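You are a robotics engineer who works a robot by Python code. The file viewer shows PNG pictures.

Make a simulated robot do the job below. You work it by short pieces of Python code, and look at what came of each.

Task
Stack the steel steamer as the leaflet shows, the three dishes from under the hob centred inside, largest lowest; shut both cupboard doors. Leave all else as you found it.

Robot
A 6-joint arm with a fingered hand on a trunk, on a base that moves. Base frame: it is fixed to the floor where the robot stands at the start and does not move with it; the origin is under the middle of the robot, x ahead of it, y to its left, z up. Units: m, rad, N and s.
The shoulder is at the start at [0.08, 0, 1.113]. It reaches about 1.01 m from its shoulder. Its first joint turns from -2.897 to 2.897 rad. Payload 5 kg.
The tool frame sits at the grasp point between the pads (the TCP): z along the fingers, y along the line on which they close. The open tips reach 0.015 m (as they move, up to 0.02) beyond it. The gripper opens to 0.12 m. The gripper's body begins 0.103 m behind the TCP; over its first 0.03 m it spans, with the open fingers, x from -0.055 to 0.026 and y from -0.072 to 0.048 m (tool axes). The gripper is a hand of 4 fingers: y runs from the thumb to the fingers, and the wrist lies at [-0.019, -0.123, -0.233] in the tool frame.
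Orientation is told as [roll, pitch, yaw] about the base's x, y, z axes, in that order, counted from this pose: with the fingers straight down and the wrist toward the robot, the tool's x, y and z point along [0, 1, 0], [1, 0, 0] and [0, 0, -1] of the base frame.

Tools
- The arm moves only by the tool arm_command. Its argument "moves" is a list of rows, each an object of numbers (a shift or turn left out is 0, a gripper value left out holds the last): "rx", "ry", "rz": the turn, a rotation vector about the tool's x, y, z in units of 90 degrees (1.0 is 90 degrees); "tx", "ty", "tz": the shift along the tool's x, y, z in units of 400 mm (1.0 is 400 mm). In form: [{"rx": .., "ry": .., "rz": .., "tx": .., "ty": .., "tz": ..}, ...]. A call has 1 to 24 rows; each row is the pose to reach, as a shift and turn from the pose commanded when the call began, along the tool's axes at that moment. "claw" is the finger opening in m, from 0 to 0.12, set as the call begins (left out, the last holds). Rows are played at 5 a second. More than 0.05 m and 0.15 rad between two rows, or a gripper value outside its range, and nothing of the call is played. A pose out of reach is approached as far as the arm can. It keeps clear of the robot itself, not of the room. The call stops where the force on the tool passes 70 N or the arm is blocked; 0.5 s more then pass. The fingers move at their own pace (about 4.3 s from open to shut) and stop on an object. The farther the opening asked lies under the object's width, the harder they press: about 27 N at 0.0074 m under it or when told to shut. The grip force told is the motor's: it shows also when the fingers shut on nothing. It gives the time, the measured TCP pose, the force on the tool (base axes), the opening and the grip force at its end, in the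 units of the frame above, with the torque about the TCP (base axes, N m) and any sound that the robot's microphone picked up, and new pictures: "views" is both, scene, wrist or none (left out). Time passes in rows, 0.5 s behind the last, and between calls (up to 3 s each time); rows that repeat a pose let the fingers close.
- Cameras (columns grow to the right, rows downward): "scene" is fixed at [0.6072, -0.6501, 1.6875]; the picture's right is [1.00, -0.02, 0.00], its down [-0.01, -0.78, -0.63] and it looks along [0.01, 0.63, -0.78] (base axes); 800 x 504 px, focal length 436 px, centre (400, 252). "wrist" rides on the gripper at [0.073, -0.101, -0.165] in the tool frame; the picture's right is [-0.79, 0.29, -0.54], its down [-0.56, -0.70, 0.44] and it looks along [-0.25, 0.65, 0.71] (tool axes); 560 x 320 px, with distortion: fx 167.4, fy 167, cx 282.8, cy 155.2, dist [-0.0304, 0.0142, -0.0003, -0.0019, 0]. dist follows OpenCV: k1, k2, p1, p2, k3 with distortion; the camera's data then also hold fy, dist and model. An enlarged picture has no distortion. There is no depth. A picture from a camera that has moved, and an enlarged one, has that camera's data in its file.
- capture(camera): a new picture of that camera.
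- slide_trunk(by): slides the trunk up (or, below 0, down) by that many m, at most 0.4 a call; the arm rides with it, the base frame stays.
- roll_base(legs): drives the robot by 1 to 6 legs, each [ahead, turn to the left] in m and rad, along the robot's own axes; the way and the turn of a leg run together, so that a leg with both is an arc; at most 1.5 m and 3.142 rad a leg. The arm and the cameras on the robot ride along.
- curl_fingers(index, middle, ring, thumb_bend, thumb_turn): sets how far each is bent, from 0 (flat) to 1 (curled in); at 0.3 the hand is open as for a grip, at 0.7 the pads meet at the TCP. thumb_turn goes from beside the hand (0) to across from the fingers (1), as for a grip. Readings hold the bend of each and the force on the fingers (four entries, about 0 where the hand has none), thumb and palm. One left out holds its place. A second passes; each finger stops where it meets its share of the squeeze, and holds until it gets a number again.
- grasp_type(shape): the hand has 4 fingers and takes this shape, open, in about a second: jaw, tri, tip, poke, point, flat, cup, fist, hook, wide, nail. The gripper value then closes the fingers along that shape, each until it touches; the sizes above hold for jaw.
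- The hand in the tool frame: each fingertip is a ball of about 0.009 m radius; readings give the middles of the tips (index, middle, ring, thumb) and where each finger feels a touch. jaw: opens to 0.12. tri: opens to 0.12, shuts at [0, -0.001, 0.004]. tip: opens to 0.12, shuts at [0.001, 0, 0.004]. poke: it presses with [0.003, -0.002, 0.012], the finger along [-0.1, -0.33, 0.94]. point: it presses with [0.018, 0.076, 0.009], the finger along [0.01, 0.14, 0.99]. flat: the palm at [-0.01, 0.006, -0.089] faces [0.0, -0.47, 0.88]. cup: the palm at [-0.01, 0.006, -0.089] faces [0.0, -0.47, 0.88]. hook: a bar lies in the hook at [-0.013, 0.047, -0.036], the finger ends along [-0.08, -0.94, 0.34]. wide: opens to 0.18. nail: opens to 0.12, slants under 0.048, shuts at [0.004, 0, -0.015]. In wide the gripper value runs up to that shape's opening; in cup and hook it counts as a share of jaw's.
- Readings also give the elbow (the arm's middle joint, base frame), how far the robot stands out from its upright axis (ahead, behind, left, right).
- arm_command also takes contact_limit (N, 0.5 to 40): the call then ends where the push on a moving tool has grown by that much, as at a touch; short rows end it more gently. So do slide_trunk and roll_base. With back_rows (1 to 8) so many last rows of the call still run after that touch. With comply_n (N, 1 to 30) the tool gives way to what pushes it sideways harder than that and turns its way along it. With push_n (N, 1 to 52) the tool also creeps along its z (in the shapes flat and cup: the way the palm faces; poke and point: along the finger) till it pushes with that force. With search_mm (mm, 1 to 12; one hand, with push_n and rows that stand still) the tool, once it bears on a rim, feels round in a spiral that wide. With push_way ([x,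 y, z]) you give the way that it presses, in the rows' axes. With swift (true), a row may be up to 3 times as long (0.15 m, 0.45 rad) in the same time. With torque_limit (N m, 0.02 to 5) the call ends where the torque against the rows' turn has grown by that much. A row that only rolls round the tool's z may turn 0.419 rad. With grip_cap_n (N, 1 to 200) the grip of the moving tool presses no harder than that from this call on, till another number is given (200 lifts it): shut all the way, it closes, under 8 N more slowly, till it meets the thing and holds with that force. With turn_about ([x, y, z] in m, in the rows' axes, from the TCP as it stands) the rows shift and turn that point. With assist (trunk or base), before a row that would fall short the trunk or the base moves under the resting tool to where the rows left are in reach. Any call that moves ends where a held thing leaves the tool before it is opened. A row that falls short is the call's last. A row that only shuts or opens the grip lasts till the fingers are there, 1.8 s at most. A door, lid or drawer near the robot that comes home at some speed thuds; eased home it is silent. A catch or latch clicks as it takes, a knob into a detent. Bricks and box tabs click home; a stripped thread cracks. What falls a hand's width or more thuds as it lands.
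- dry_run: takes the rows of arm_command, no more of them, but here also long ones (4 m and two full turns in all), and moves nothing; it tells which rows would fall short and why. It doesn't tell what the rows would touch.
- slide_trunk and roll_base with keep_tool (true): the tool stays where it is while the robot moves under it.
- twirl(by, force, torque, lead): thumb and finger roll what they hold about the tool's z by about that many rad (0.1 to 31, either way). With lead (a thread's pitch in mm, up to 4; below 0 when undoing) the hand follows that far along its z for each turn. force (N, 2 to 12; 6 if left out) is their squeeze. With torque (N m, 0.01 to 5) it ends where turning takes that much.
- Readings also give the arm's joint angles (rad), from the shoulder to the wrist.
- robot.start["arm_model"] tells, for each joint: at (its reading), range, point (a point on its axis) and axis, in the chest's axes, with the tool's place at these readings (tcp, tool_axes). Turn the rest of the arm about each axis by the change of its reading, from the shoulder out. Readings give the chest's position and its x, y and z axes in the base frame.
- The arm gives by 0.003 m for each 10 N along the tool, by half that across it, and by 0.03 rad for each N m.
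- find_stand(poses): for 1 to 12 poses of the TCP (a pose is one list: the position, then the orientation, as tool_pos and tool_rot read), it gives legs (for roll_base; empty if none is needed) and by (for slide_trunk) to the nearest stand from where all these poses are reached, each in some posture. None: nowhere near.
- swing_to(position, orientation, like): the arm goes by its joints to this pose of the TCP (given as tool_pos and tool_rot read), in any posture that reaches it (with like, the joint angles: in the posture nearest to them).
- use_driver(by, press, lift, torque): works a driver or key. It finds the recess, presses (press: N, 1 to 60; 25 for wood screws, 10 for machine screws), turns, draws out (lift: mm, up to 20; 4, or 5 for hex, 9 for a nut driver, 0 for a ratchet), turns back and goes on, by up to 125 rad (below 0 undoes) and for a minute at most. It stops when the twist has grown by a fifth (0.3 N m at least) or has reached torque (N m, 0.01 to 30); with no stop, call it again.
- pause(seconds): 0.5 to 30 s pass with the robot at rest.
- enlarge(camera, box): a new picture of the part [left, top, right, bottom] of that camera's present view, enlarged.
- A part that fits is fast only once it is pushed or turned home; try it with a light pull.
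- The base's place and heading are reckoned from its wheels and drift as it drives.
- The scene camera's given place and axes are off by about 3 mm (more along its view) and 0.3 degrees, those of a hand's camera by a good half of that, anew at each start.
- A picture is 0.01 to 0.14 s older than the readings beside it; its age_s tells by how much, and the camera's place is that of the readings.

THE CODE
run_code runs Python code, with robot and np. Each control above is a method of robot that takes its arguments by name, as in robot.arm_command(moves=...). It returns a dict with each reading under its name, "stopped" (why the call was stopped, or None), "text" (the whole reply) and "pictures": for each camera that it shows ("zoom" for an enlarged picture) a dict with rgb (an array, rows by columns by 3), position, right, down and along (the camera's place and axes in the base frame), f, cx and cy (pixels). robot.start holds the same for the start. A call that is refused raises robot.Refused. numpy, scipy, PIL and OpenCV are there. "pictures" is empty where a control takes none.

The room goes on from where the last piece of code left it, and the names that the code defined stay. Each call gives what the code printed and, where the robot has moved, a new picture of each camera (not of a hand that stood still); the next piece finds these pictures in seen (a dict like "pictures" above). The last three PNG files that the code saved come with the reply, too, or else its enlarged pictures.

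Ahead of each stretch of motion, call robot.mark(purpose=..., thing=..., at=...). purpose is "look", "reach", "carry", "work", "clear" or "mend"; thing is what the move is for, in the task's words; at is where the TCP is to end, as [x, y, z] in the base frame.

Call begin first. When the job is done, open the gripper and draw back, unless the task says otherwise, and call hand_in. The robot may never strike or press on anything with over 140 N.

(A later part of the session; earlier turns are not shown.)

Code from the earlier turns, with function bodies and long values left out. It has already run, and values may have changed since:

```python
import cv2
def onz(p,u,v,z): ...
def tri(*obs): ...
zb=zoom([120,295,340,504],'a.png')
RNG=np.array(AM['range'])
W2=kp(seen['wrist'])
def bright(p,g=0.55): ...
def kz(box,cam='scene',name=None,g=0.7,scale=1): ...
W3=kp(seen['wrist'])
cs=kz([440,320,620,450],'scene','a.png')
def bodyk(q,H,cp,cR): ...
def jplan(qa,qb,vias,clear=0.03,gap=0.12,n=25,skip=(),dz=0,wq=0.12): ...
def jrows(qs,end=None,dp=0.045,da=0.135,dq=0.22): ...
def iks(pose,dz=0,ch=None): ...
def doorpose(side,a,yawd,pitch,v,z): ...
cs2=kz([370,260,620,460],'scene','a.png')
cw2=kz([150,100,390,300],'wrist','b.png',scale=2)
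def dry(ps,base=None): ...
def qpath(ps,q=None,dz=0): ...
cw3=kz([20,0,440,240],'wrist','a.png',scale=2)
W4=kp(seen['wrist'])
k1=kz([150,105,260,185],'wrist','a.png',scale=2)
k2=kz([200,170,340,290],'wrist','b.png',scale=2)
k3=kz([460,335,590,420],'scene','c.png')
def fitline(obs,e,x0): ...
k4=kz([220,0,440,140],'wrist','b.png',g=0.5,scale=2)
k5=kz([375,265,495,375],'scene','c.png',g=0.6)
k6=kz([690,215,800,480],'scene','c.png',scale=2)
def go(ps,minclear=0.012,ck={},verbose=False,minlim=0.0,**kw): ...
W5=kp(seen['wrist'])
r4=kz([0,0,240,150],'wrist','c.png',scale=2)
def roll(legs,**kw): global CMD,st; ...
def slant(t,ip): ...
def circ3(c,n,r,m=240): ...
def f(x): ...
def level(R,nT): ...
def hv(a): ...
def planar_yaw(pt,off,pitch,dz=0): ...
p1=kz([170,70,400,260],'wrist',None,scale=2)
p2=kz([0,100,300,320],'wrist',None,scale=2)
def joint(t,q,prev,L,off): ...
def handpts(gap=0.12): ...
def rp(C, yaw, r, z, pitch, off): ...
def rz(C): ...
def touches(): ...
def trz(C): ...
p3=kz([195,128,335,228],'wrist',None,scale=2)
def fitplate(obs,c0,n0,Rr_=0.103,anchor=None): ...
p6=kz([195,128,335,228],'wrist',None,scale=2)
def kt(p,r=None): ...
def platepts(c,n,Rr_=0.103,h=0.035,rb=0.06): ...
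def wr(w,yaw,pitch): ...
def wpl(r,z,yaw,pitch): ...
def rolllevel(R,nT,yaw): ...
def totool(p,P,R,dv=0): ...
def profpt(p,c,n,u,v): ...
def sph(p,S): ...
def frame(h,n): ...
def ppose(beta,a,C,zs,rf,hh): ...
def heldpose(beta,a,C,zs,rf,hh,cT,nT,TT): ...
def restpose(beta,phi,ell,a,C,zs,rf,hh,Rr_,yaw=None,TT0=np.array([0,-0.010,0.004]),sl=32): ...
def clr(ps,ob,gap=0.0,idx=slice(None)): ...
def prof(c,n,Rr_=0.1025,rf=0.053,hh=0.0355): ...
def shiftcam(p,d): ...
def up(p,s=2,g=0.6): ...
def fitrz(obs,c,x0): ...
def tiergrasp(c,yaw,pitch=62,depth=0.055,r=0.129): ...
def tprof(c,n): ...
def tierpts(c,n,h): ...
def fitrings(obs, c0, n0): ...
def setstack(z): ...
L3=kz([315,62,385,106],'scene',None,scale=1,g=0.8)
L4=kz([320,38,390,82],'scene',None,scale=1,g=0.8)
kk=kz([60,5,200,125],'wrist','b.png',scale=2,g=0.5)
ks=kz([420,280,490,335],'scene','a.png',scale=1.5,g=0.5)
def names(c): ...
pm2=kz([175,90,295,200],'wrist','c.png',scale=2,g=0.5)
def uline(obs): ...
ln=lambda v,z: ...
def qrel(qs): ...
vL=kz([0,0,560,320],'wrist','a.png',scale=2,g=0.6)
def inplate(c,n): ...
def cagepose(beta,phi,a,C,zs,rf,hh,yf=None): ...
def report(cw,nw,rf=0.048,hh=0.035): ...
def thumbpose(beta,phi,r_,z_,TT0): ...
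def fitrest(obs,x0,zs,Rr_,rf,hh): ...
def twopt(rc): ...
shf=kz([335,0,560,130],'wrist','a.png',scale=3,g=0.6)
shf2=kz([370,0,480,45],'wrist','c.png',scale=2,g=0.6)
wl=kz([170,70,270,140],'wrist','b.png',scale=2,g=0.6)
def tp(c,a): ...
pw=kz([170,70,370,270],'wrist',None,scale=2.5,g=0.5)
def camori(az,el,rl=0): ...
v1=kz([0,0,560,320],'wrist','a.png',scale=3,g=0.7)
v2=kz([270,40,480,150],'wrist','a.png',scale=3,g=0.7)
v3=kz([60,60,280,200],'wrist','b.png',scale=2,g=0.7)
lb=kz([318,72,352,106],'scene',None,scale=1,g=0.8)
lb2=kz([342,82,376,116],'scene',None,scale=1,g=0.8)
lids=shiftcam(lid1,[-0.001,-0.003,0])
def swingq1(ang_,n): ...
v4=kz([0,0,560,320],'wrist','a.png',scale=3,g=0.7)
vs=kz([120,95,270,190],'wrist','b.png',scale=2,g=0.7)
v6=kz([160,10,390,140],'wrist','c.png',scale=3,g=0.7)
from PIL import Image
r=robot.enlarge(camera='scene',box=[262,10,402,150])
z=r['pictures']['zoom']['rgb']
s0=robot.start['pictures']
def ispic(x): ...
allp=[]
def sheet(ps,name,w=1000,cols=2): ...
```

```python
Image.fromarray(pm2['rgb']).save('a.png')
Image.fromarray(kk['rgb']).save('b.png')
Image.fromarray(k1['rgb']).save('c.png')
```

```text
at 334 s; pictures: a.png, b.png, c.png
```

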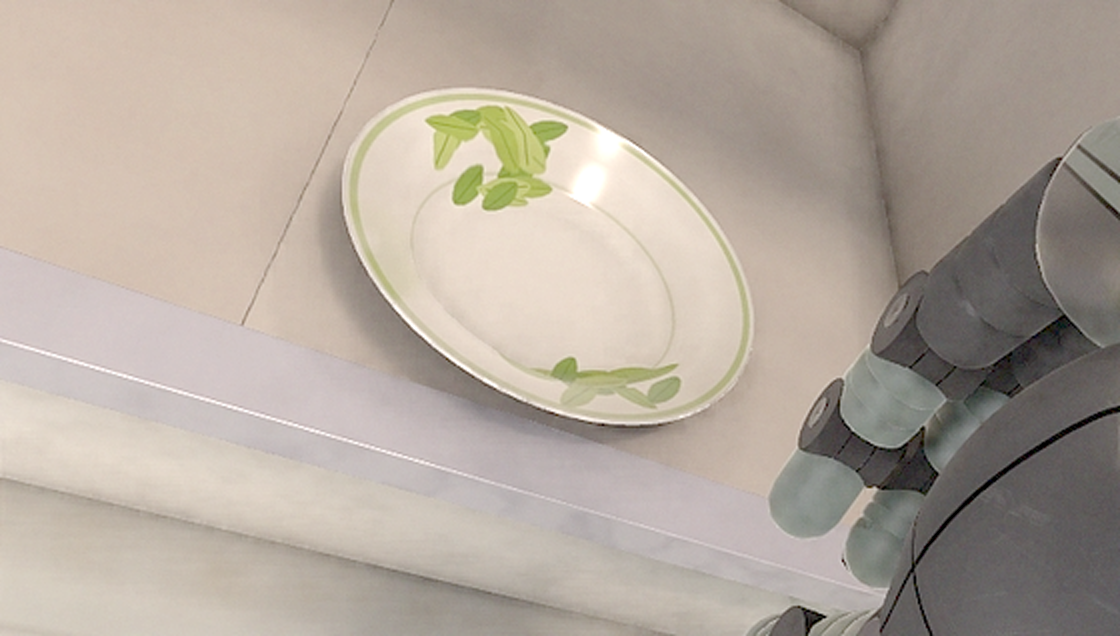

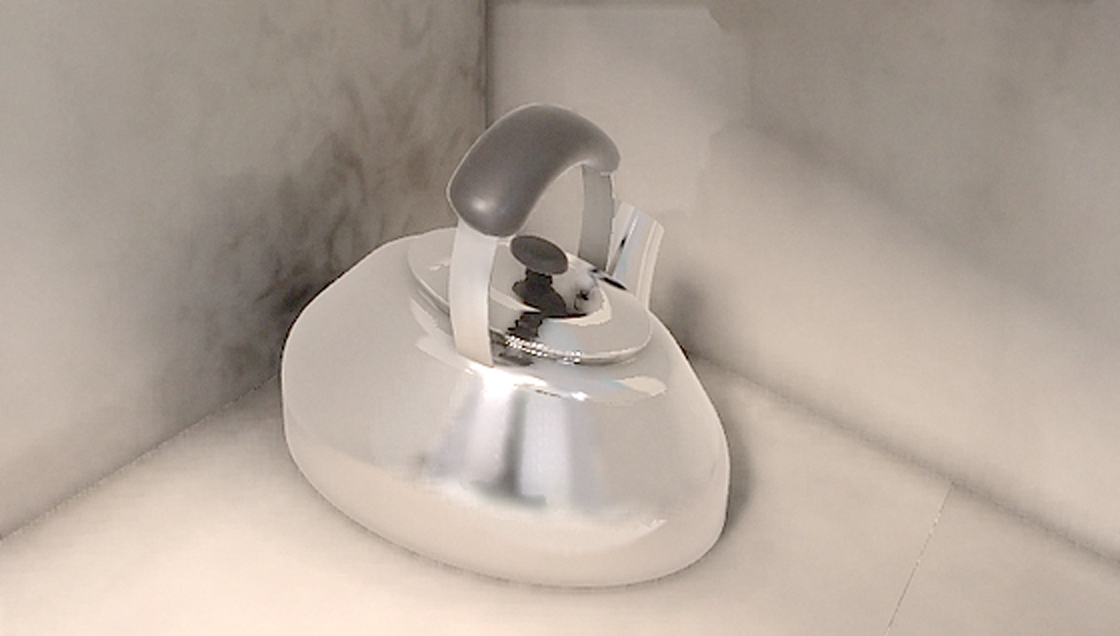

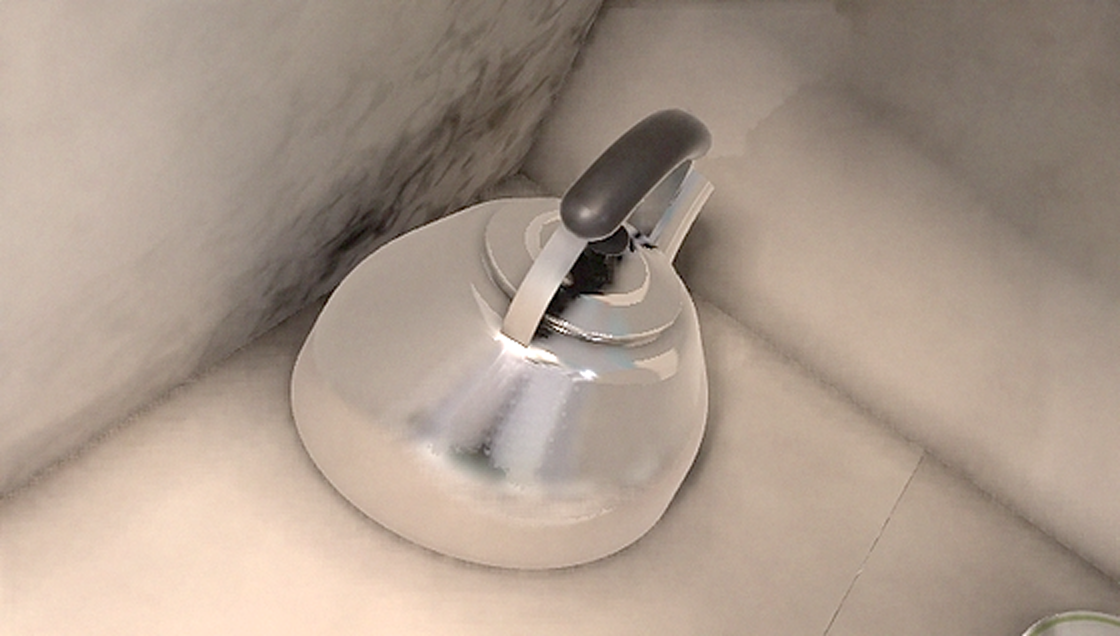

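```python
from scipy.optimize import least_squares
obsk=[(kk,[(292,455),(310,483),(350,520),(400,549),(460,571),(520,583),(580,586),(640,579),(690,562),(718,538)]),
      (k1,[(296,415),(310,447),(340,486),(390,528),(450,557),(520,569),(580,562),(630,545),(657,520)]),
      (ks,[((1205-1000)*1.2,(960-630)*1.2),((1240-1000)*1.2,(1040-630)*1.2),((1300-1000)*1.2,(1103-630)*1.2),((1400-1000)*1.2,(1153-630)*1.2),((1490-1000)*1.2,(1165-630)*1.2),((1600-1000)*1.2,(1141-630)*1.2),((1680-1000)*1.2,(1088-630)*1.2)])]
for zt in [0.10,0.11,0.12,0.13,0.14,0.16,0.18]:
    out=[]
    for p_,pts in obsk:
        P=np.array([onz(p_,u,v,zt)[:2] for u,v in pts])
        s=least_squares(lambda x:np.linalg.norm(P-x[:2],axis=1)-x[2],[*P.mean(0)+[0,0.05],0.1])
        out.append(np.round(s.x,3))
    print(zt,out)
print(tri((kk,493,366),(k1,527,345),(ks,(1429-1000)*1.2,(884-630)*1.2)))
print(tri((kk,951,483),(k1,922,451)))
```

```text
0.1 [array([-0.224,  0.365,  0.101]), array([-0.22 ,  0.368,  0.1  ]), array([-0.223,  0.364,  0.099])]
0.11 [array([-0.22 ,  0.354,  0.099]), array([-0.218,  0.358,  0.098]), array([-0.22 ,  0.358,  0.098])]
0.12 [array([-0.215,  0.344,  0.097]), array([-0.216,  0.348,  0.097]), array([-0.218,  0.353,  0.097])]
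0.13 [array([-0.211,  0.333,  0.095]), array([-0.214,  0.338,  0.095]), array([-0.215,  0.347,  0.097])]
0.14 [array([-0.206,  0.322,  0.093]), array([-0.212,  0.329,  0.093]), array([-0.213,  0.341,  0.096])]
0.16 [array([-0.197,  0.301,  0.089]), array([-0.207,  0.309,  0.09 ]), array([-0.208,  0.329,  0.095])]
0.18 [array([-0.188,  0.279,  0.086]), array([-0.203,  0.29 ,  0.087]), array([-0.203,  0.317,  0.094])]
(array([-0.2136,  0.3022,  0.2194]), [0.0009982427247600721, 0.0005776961596996389, 0.00045100434405917207])
(array([-0.0043,  0.5692,  0.0979]), [0.0003714987225771835, 0.0003714987225772406])
at 334 s; pictures: none, as the robot has not moved
```

```python
Image.fromarray(v1['rgb']).save('a.png')
Image.fromarray(v4['rgb']).save('b.png')
vnow=kz([0,0,560,320],'wrist','c.png',0.7,3)
```

```text
at 334 s; pictures: a.png, b.png, c.png
```

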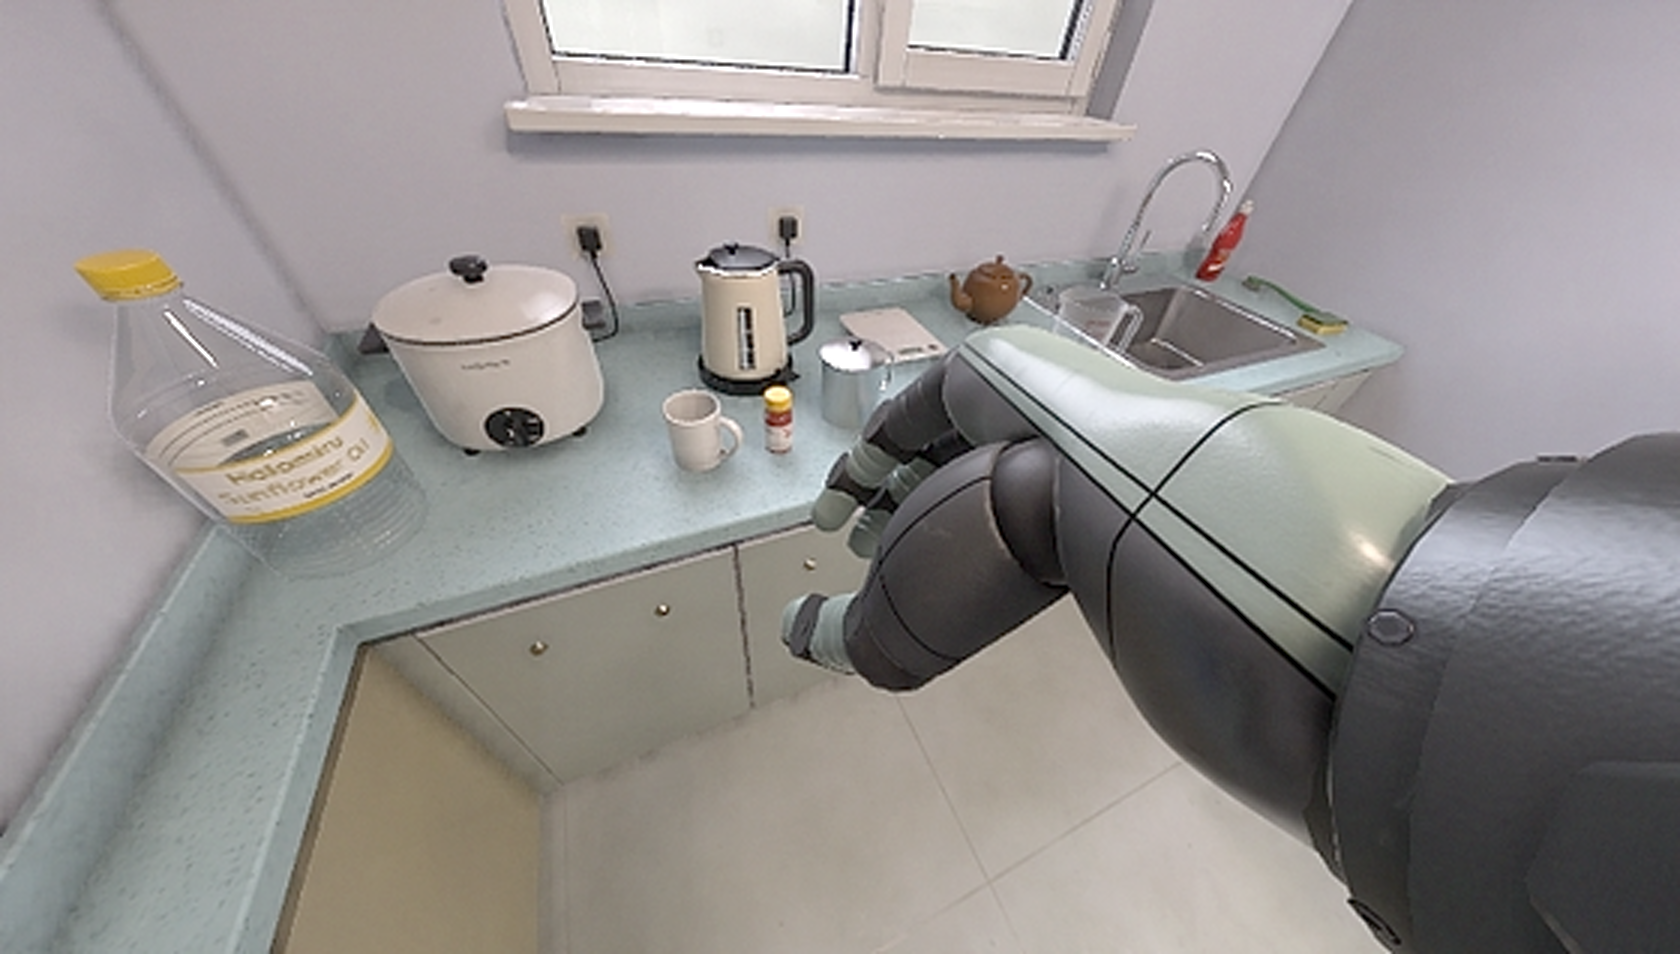

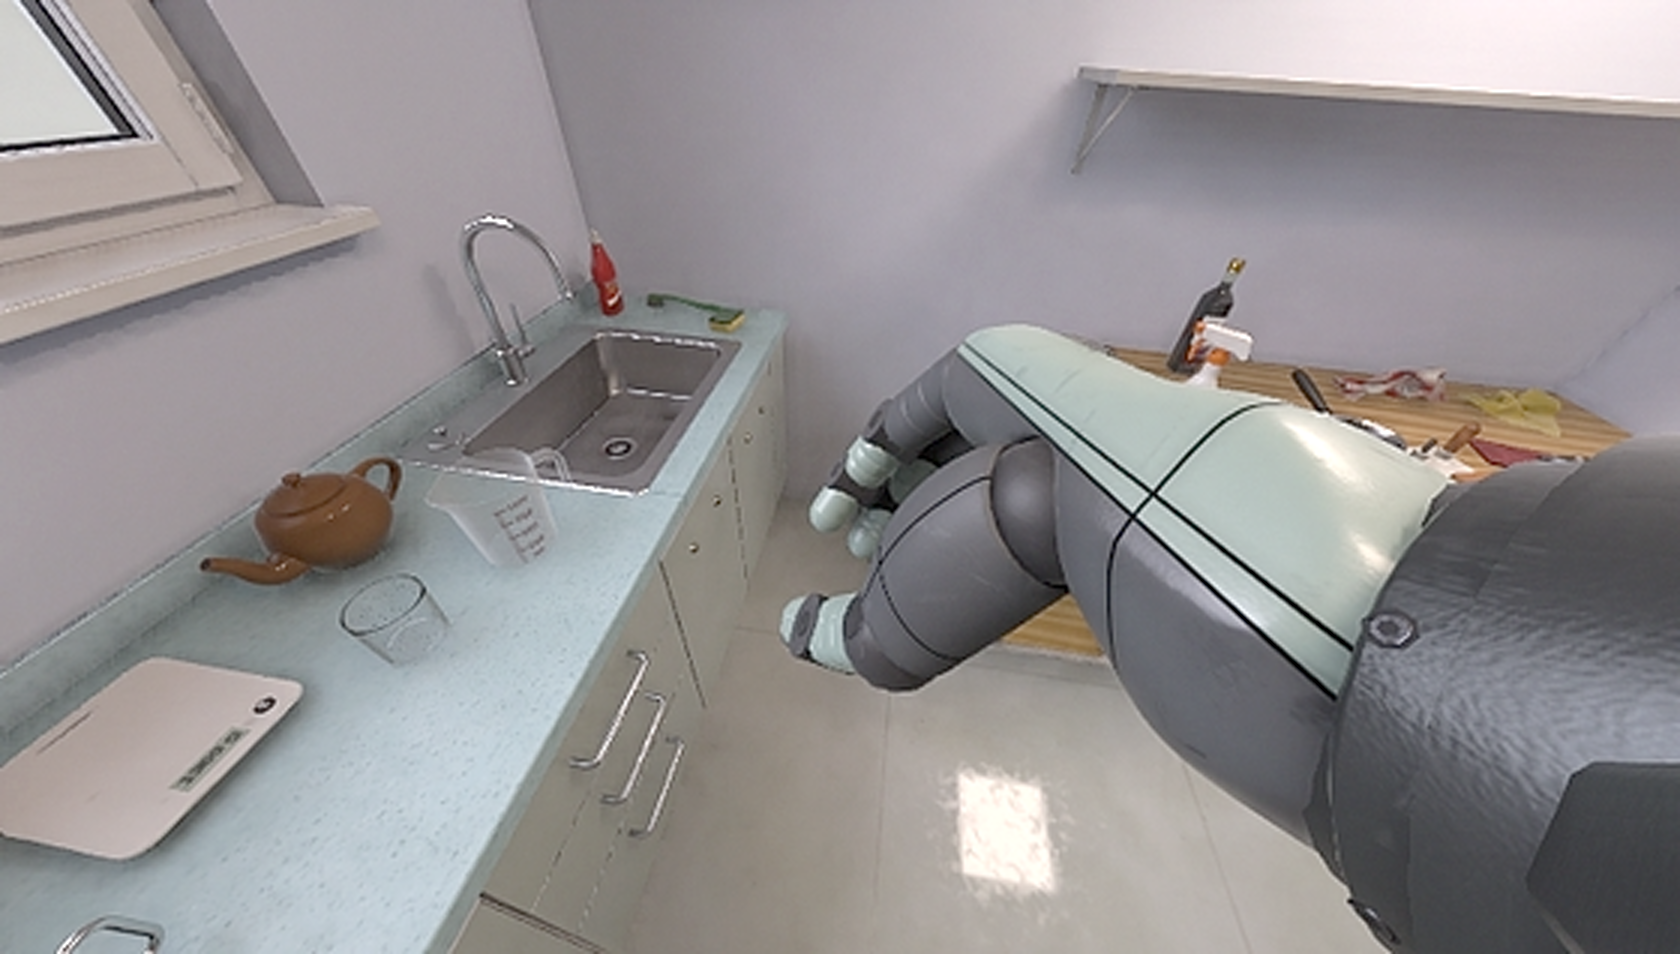

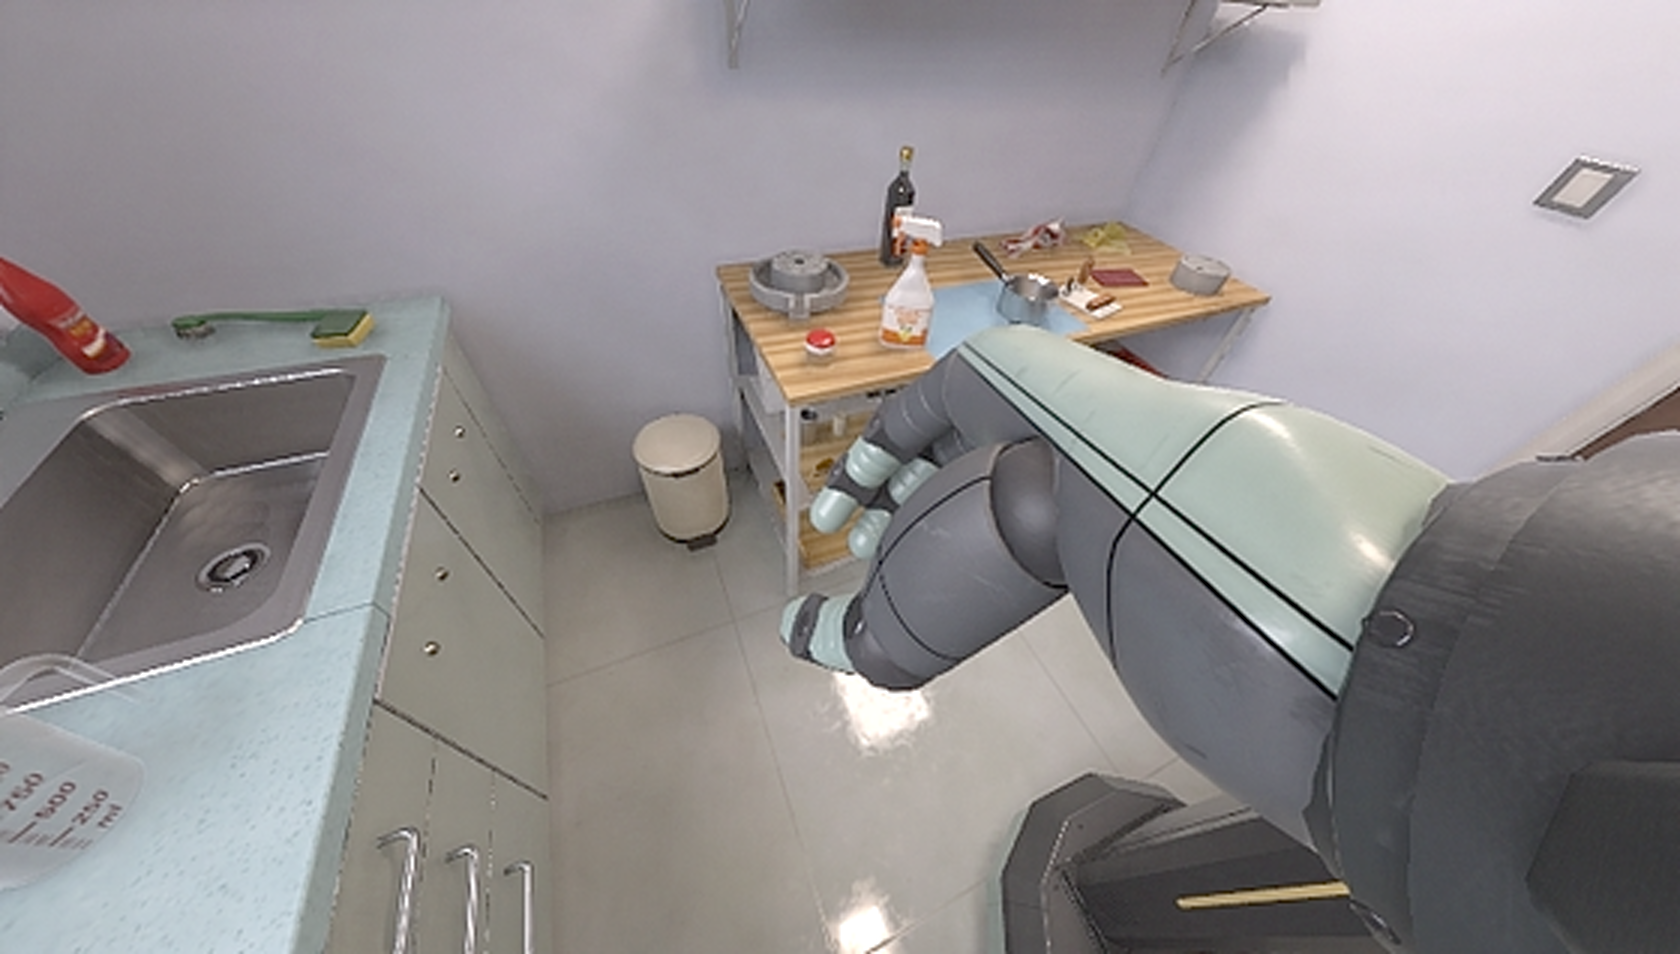

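```python
sheet([bright(dict(W5),0.7),r4,pw,vL],'a.png')
sheet([shf,shf2,wl,lids],'b.png')
sheet([lb,lb2,L3,L4],'c.png')
```

```text
at 334 s; pictures: a.png, b.png, c.png
```

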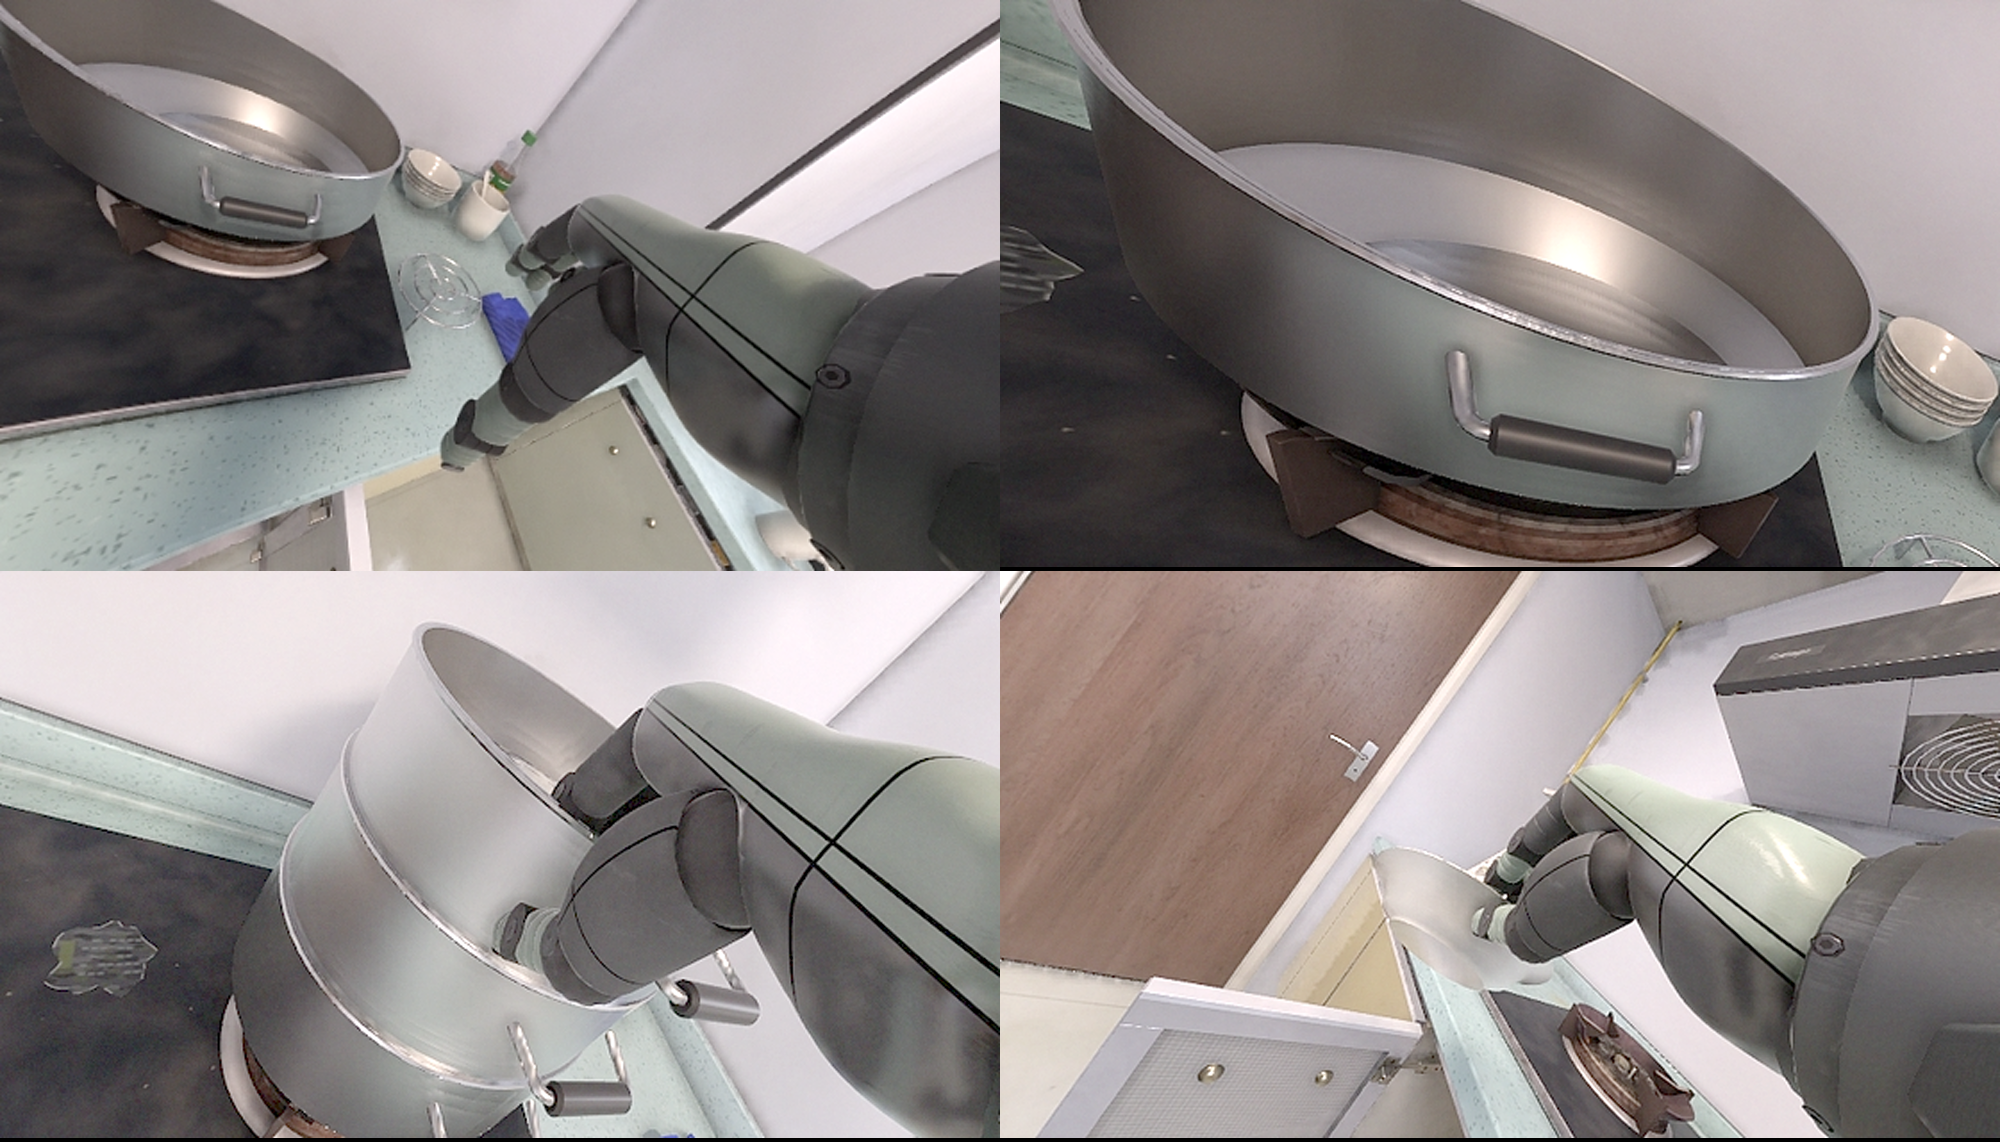

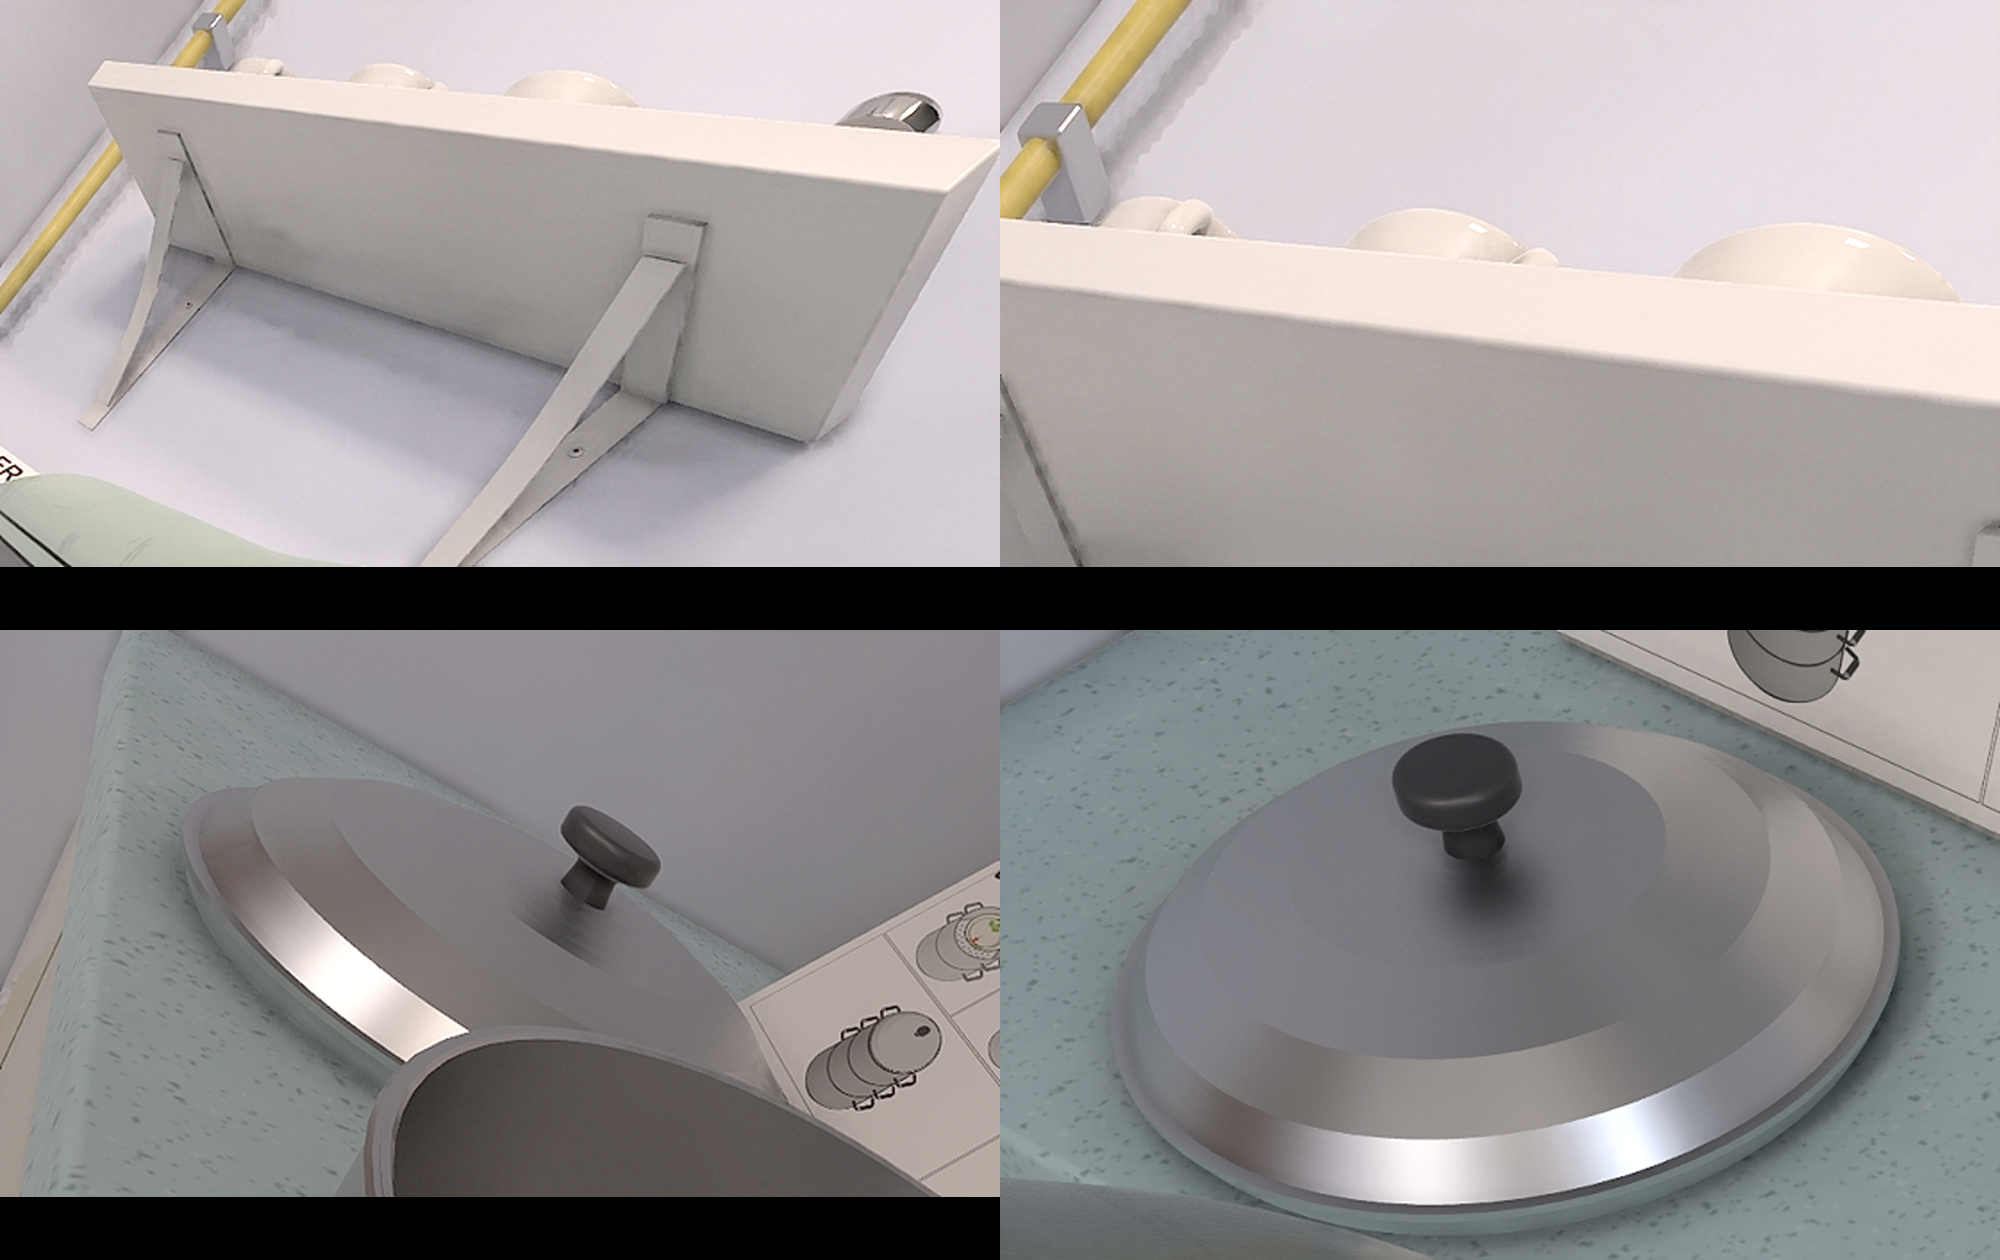

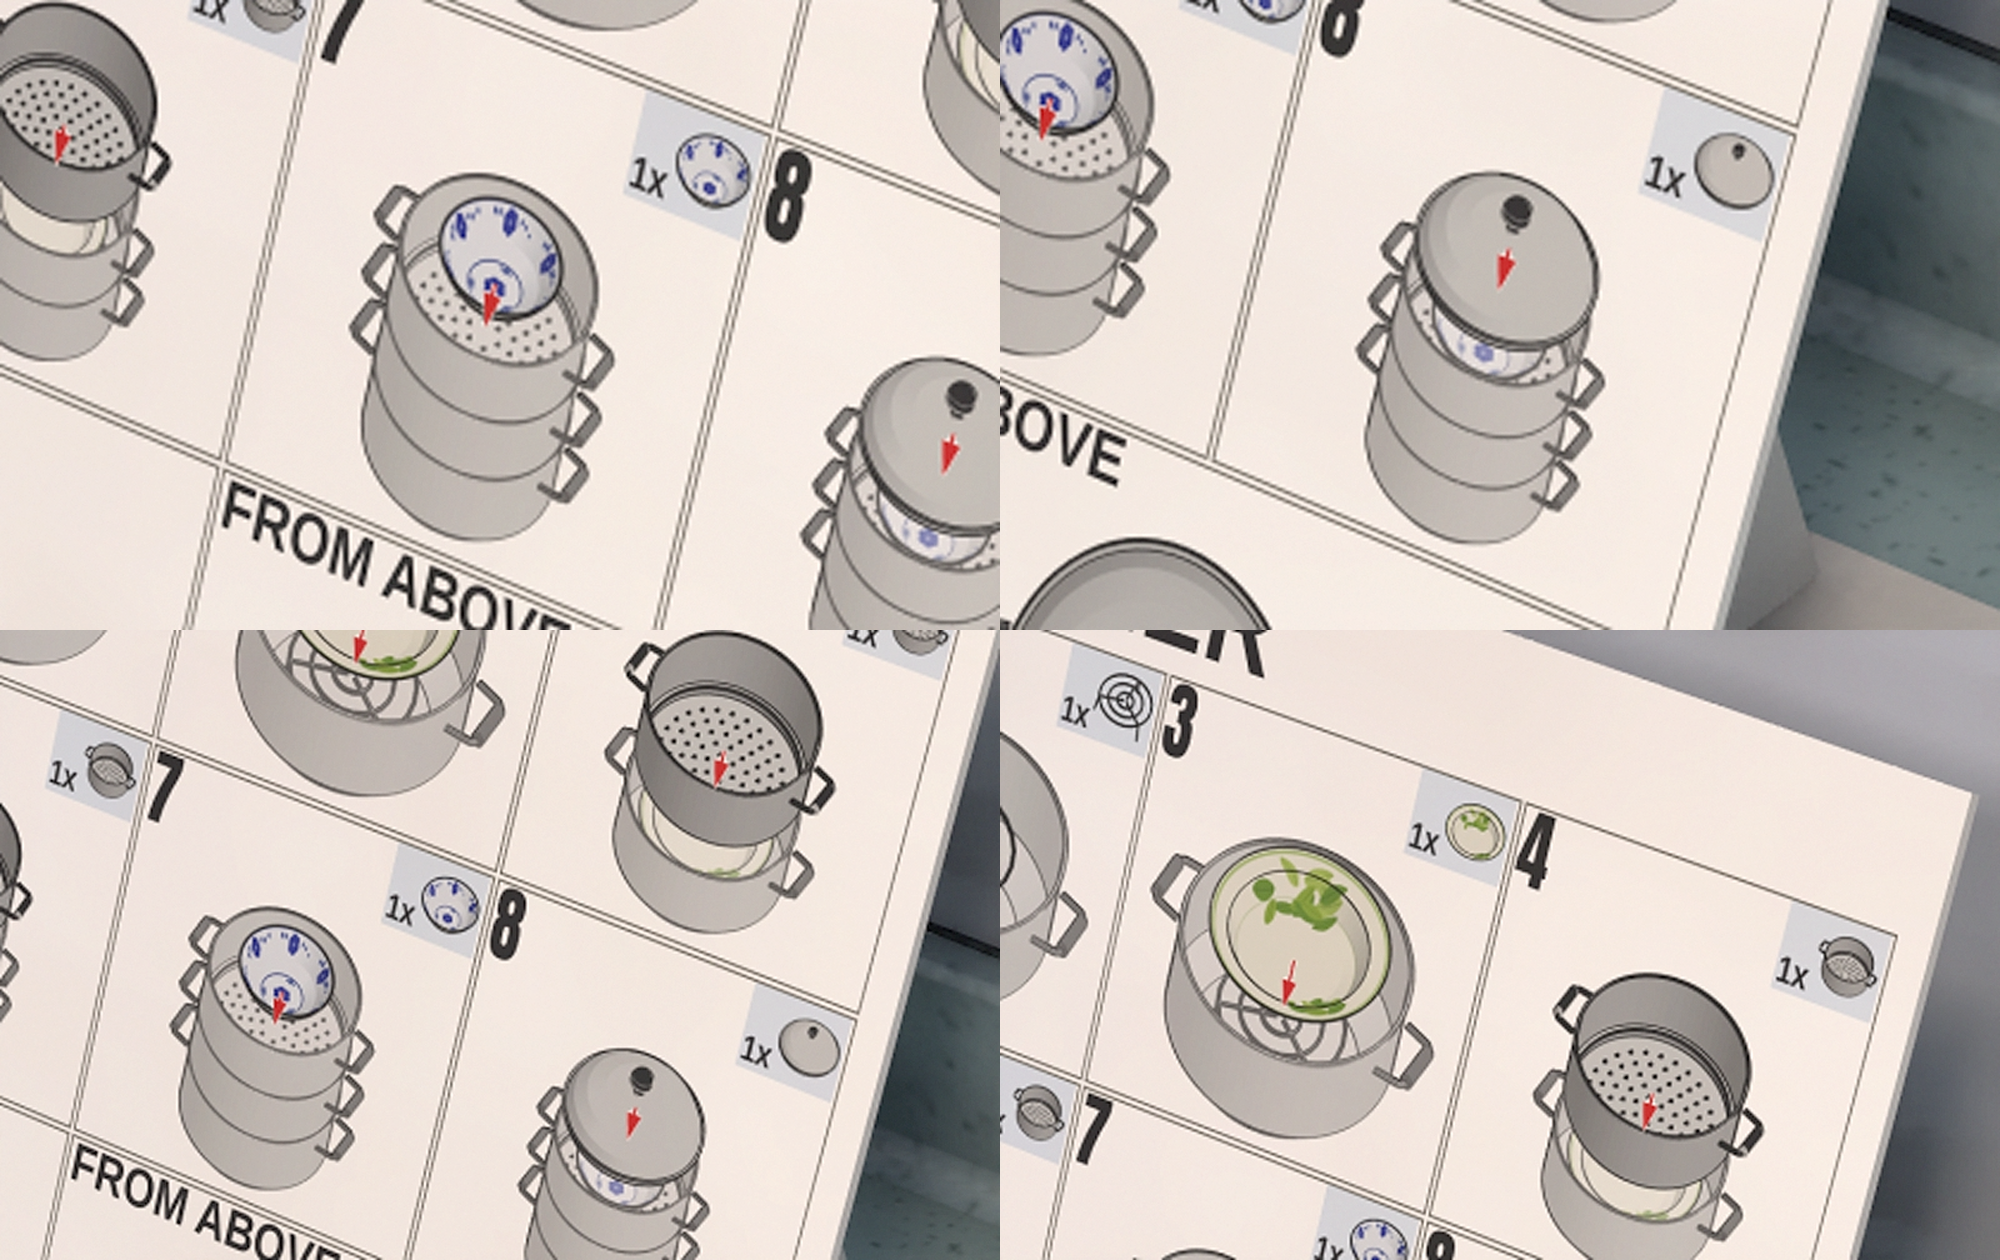

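```python
for nm,(u,v,z) in dict(legfoot=(795,595,0),tfl=(785,402,0.8),tfr=(1270,298,0.8),tbl=(720,268,0.8),tbr=(1120,222,0.8),bin=(700,540,0),corner=(545,515,0)).items():
    print(nm,np.round(onz(vnow,u,v,z),3))
print(RNG)
```

```text
legfoot [ 0.343 -1.619  0.   ]
tfl [ 0.376 -1.596  0.8  ]
tfr [-1.111 -1.604  0.8  ]
tbl [ 0.357 -2.182  0.8  ]
tbr [-1.117 -2.192  0.8  ]
bin [ 0.571 -1.926  0.   ]
corner [ 1.035 -2.211  0.   ]
[[-2.8623  2.8623]
 [-1.1519  2.1642]
 [ 0.      0.    ]
 [ 0.0349  2.5656]
 [-2.8623  2.8623]
 [-2.0071  2.0071]
 [-3.002   3.002 ]]
at 334 s; pictures: none, as the robot has not moved
```

```python
sheet([cs,bright(dict(W3),0.55),bright(dict(W2),0.6),k5],'a.png')
sheet([p6,p3,k3,zb],'b.png')
sheet([v2,v3,vs,v6],'c.png')
```

```text
at 334 s; pictures: a.png, b.png, c.png
```

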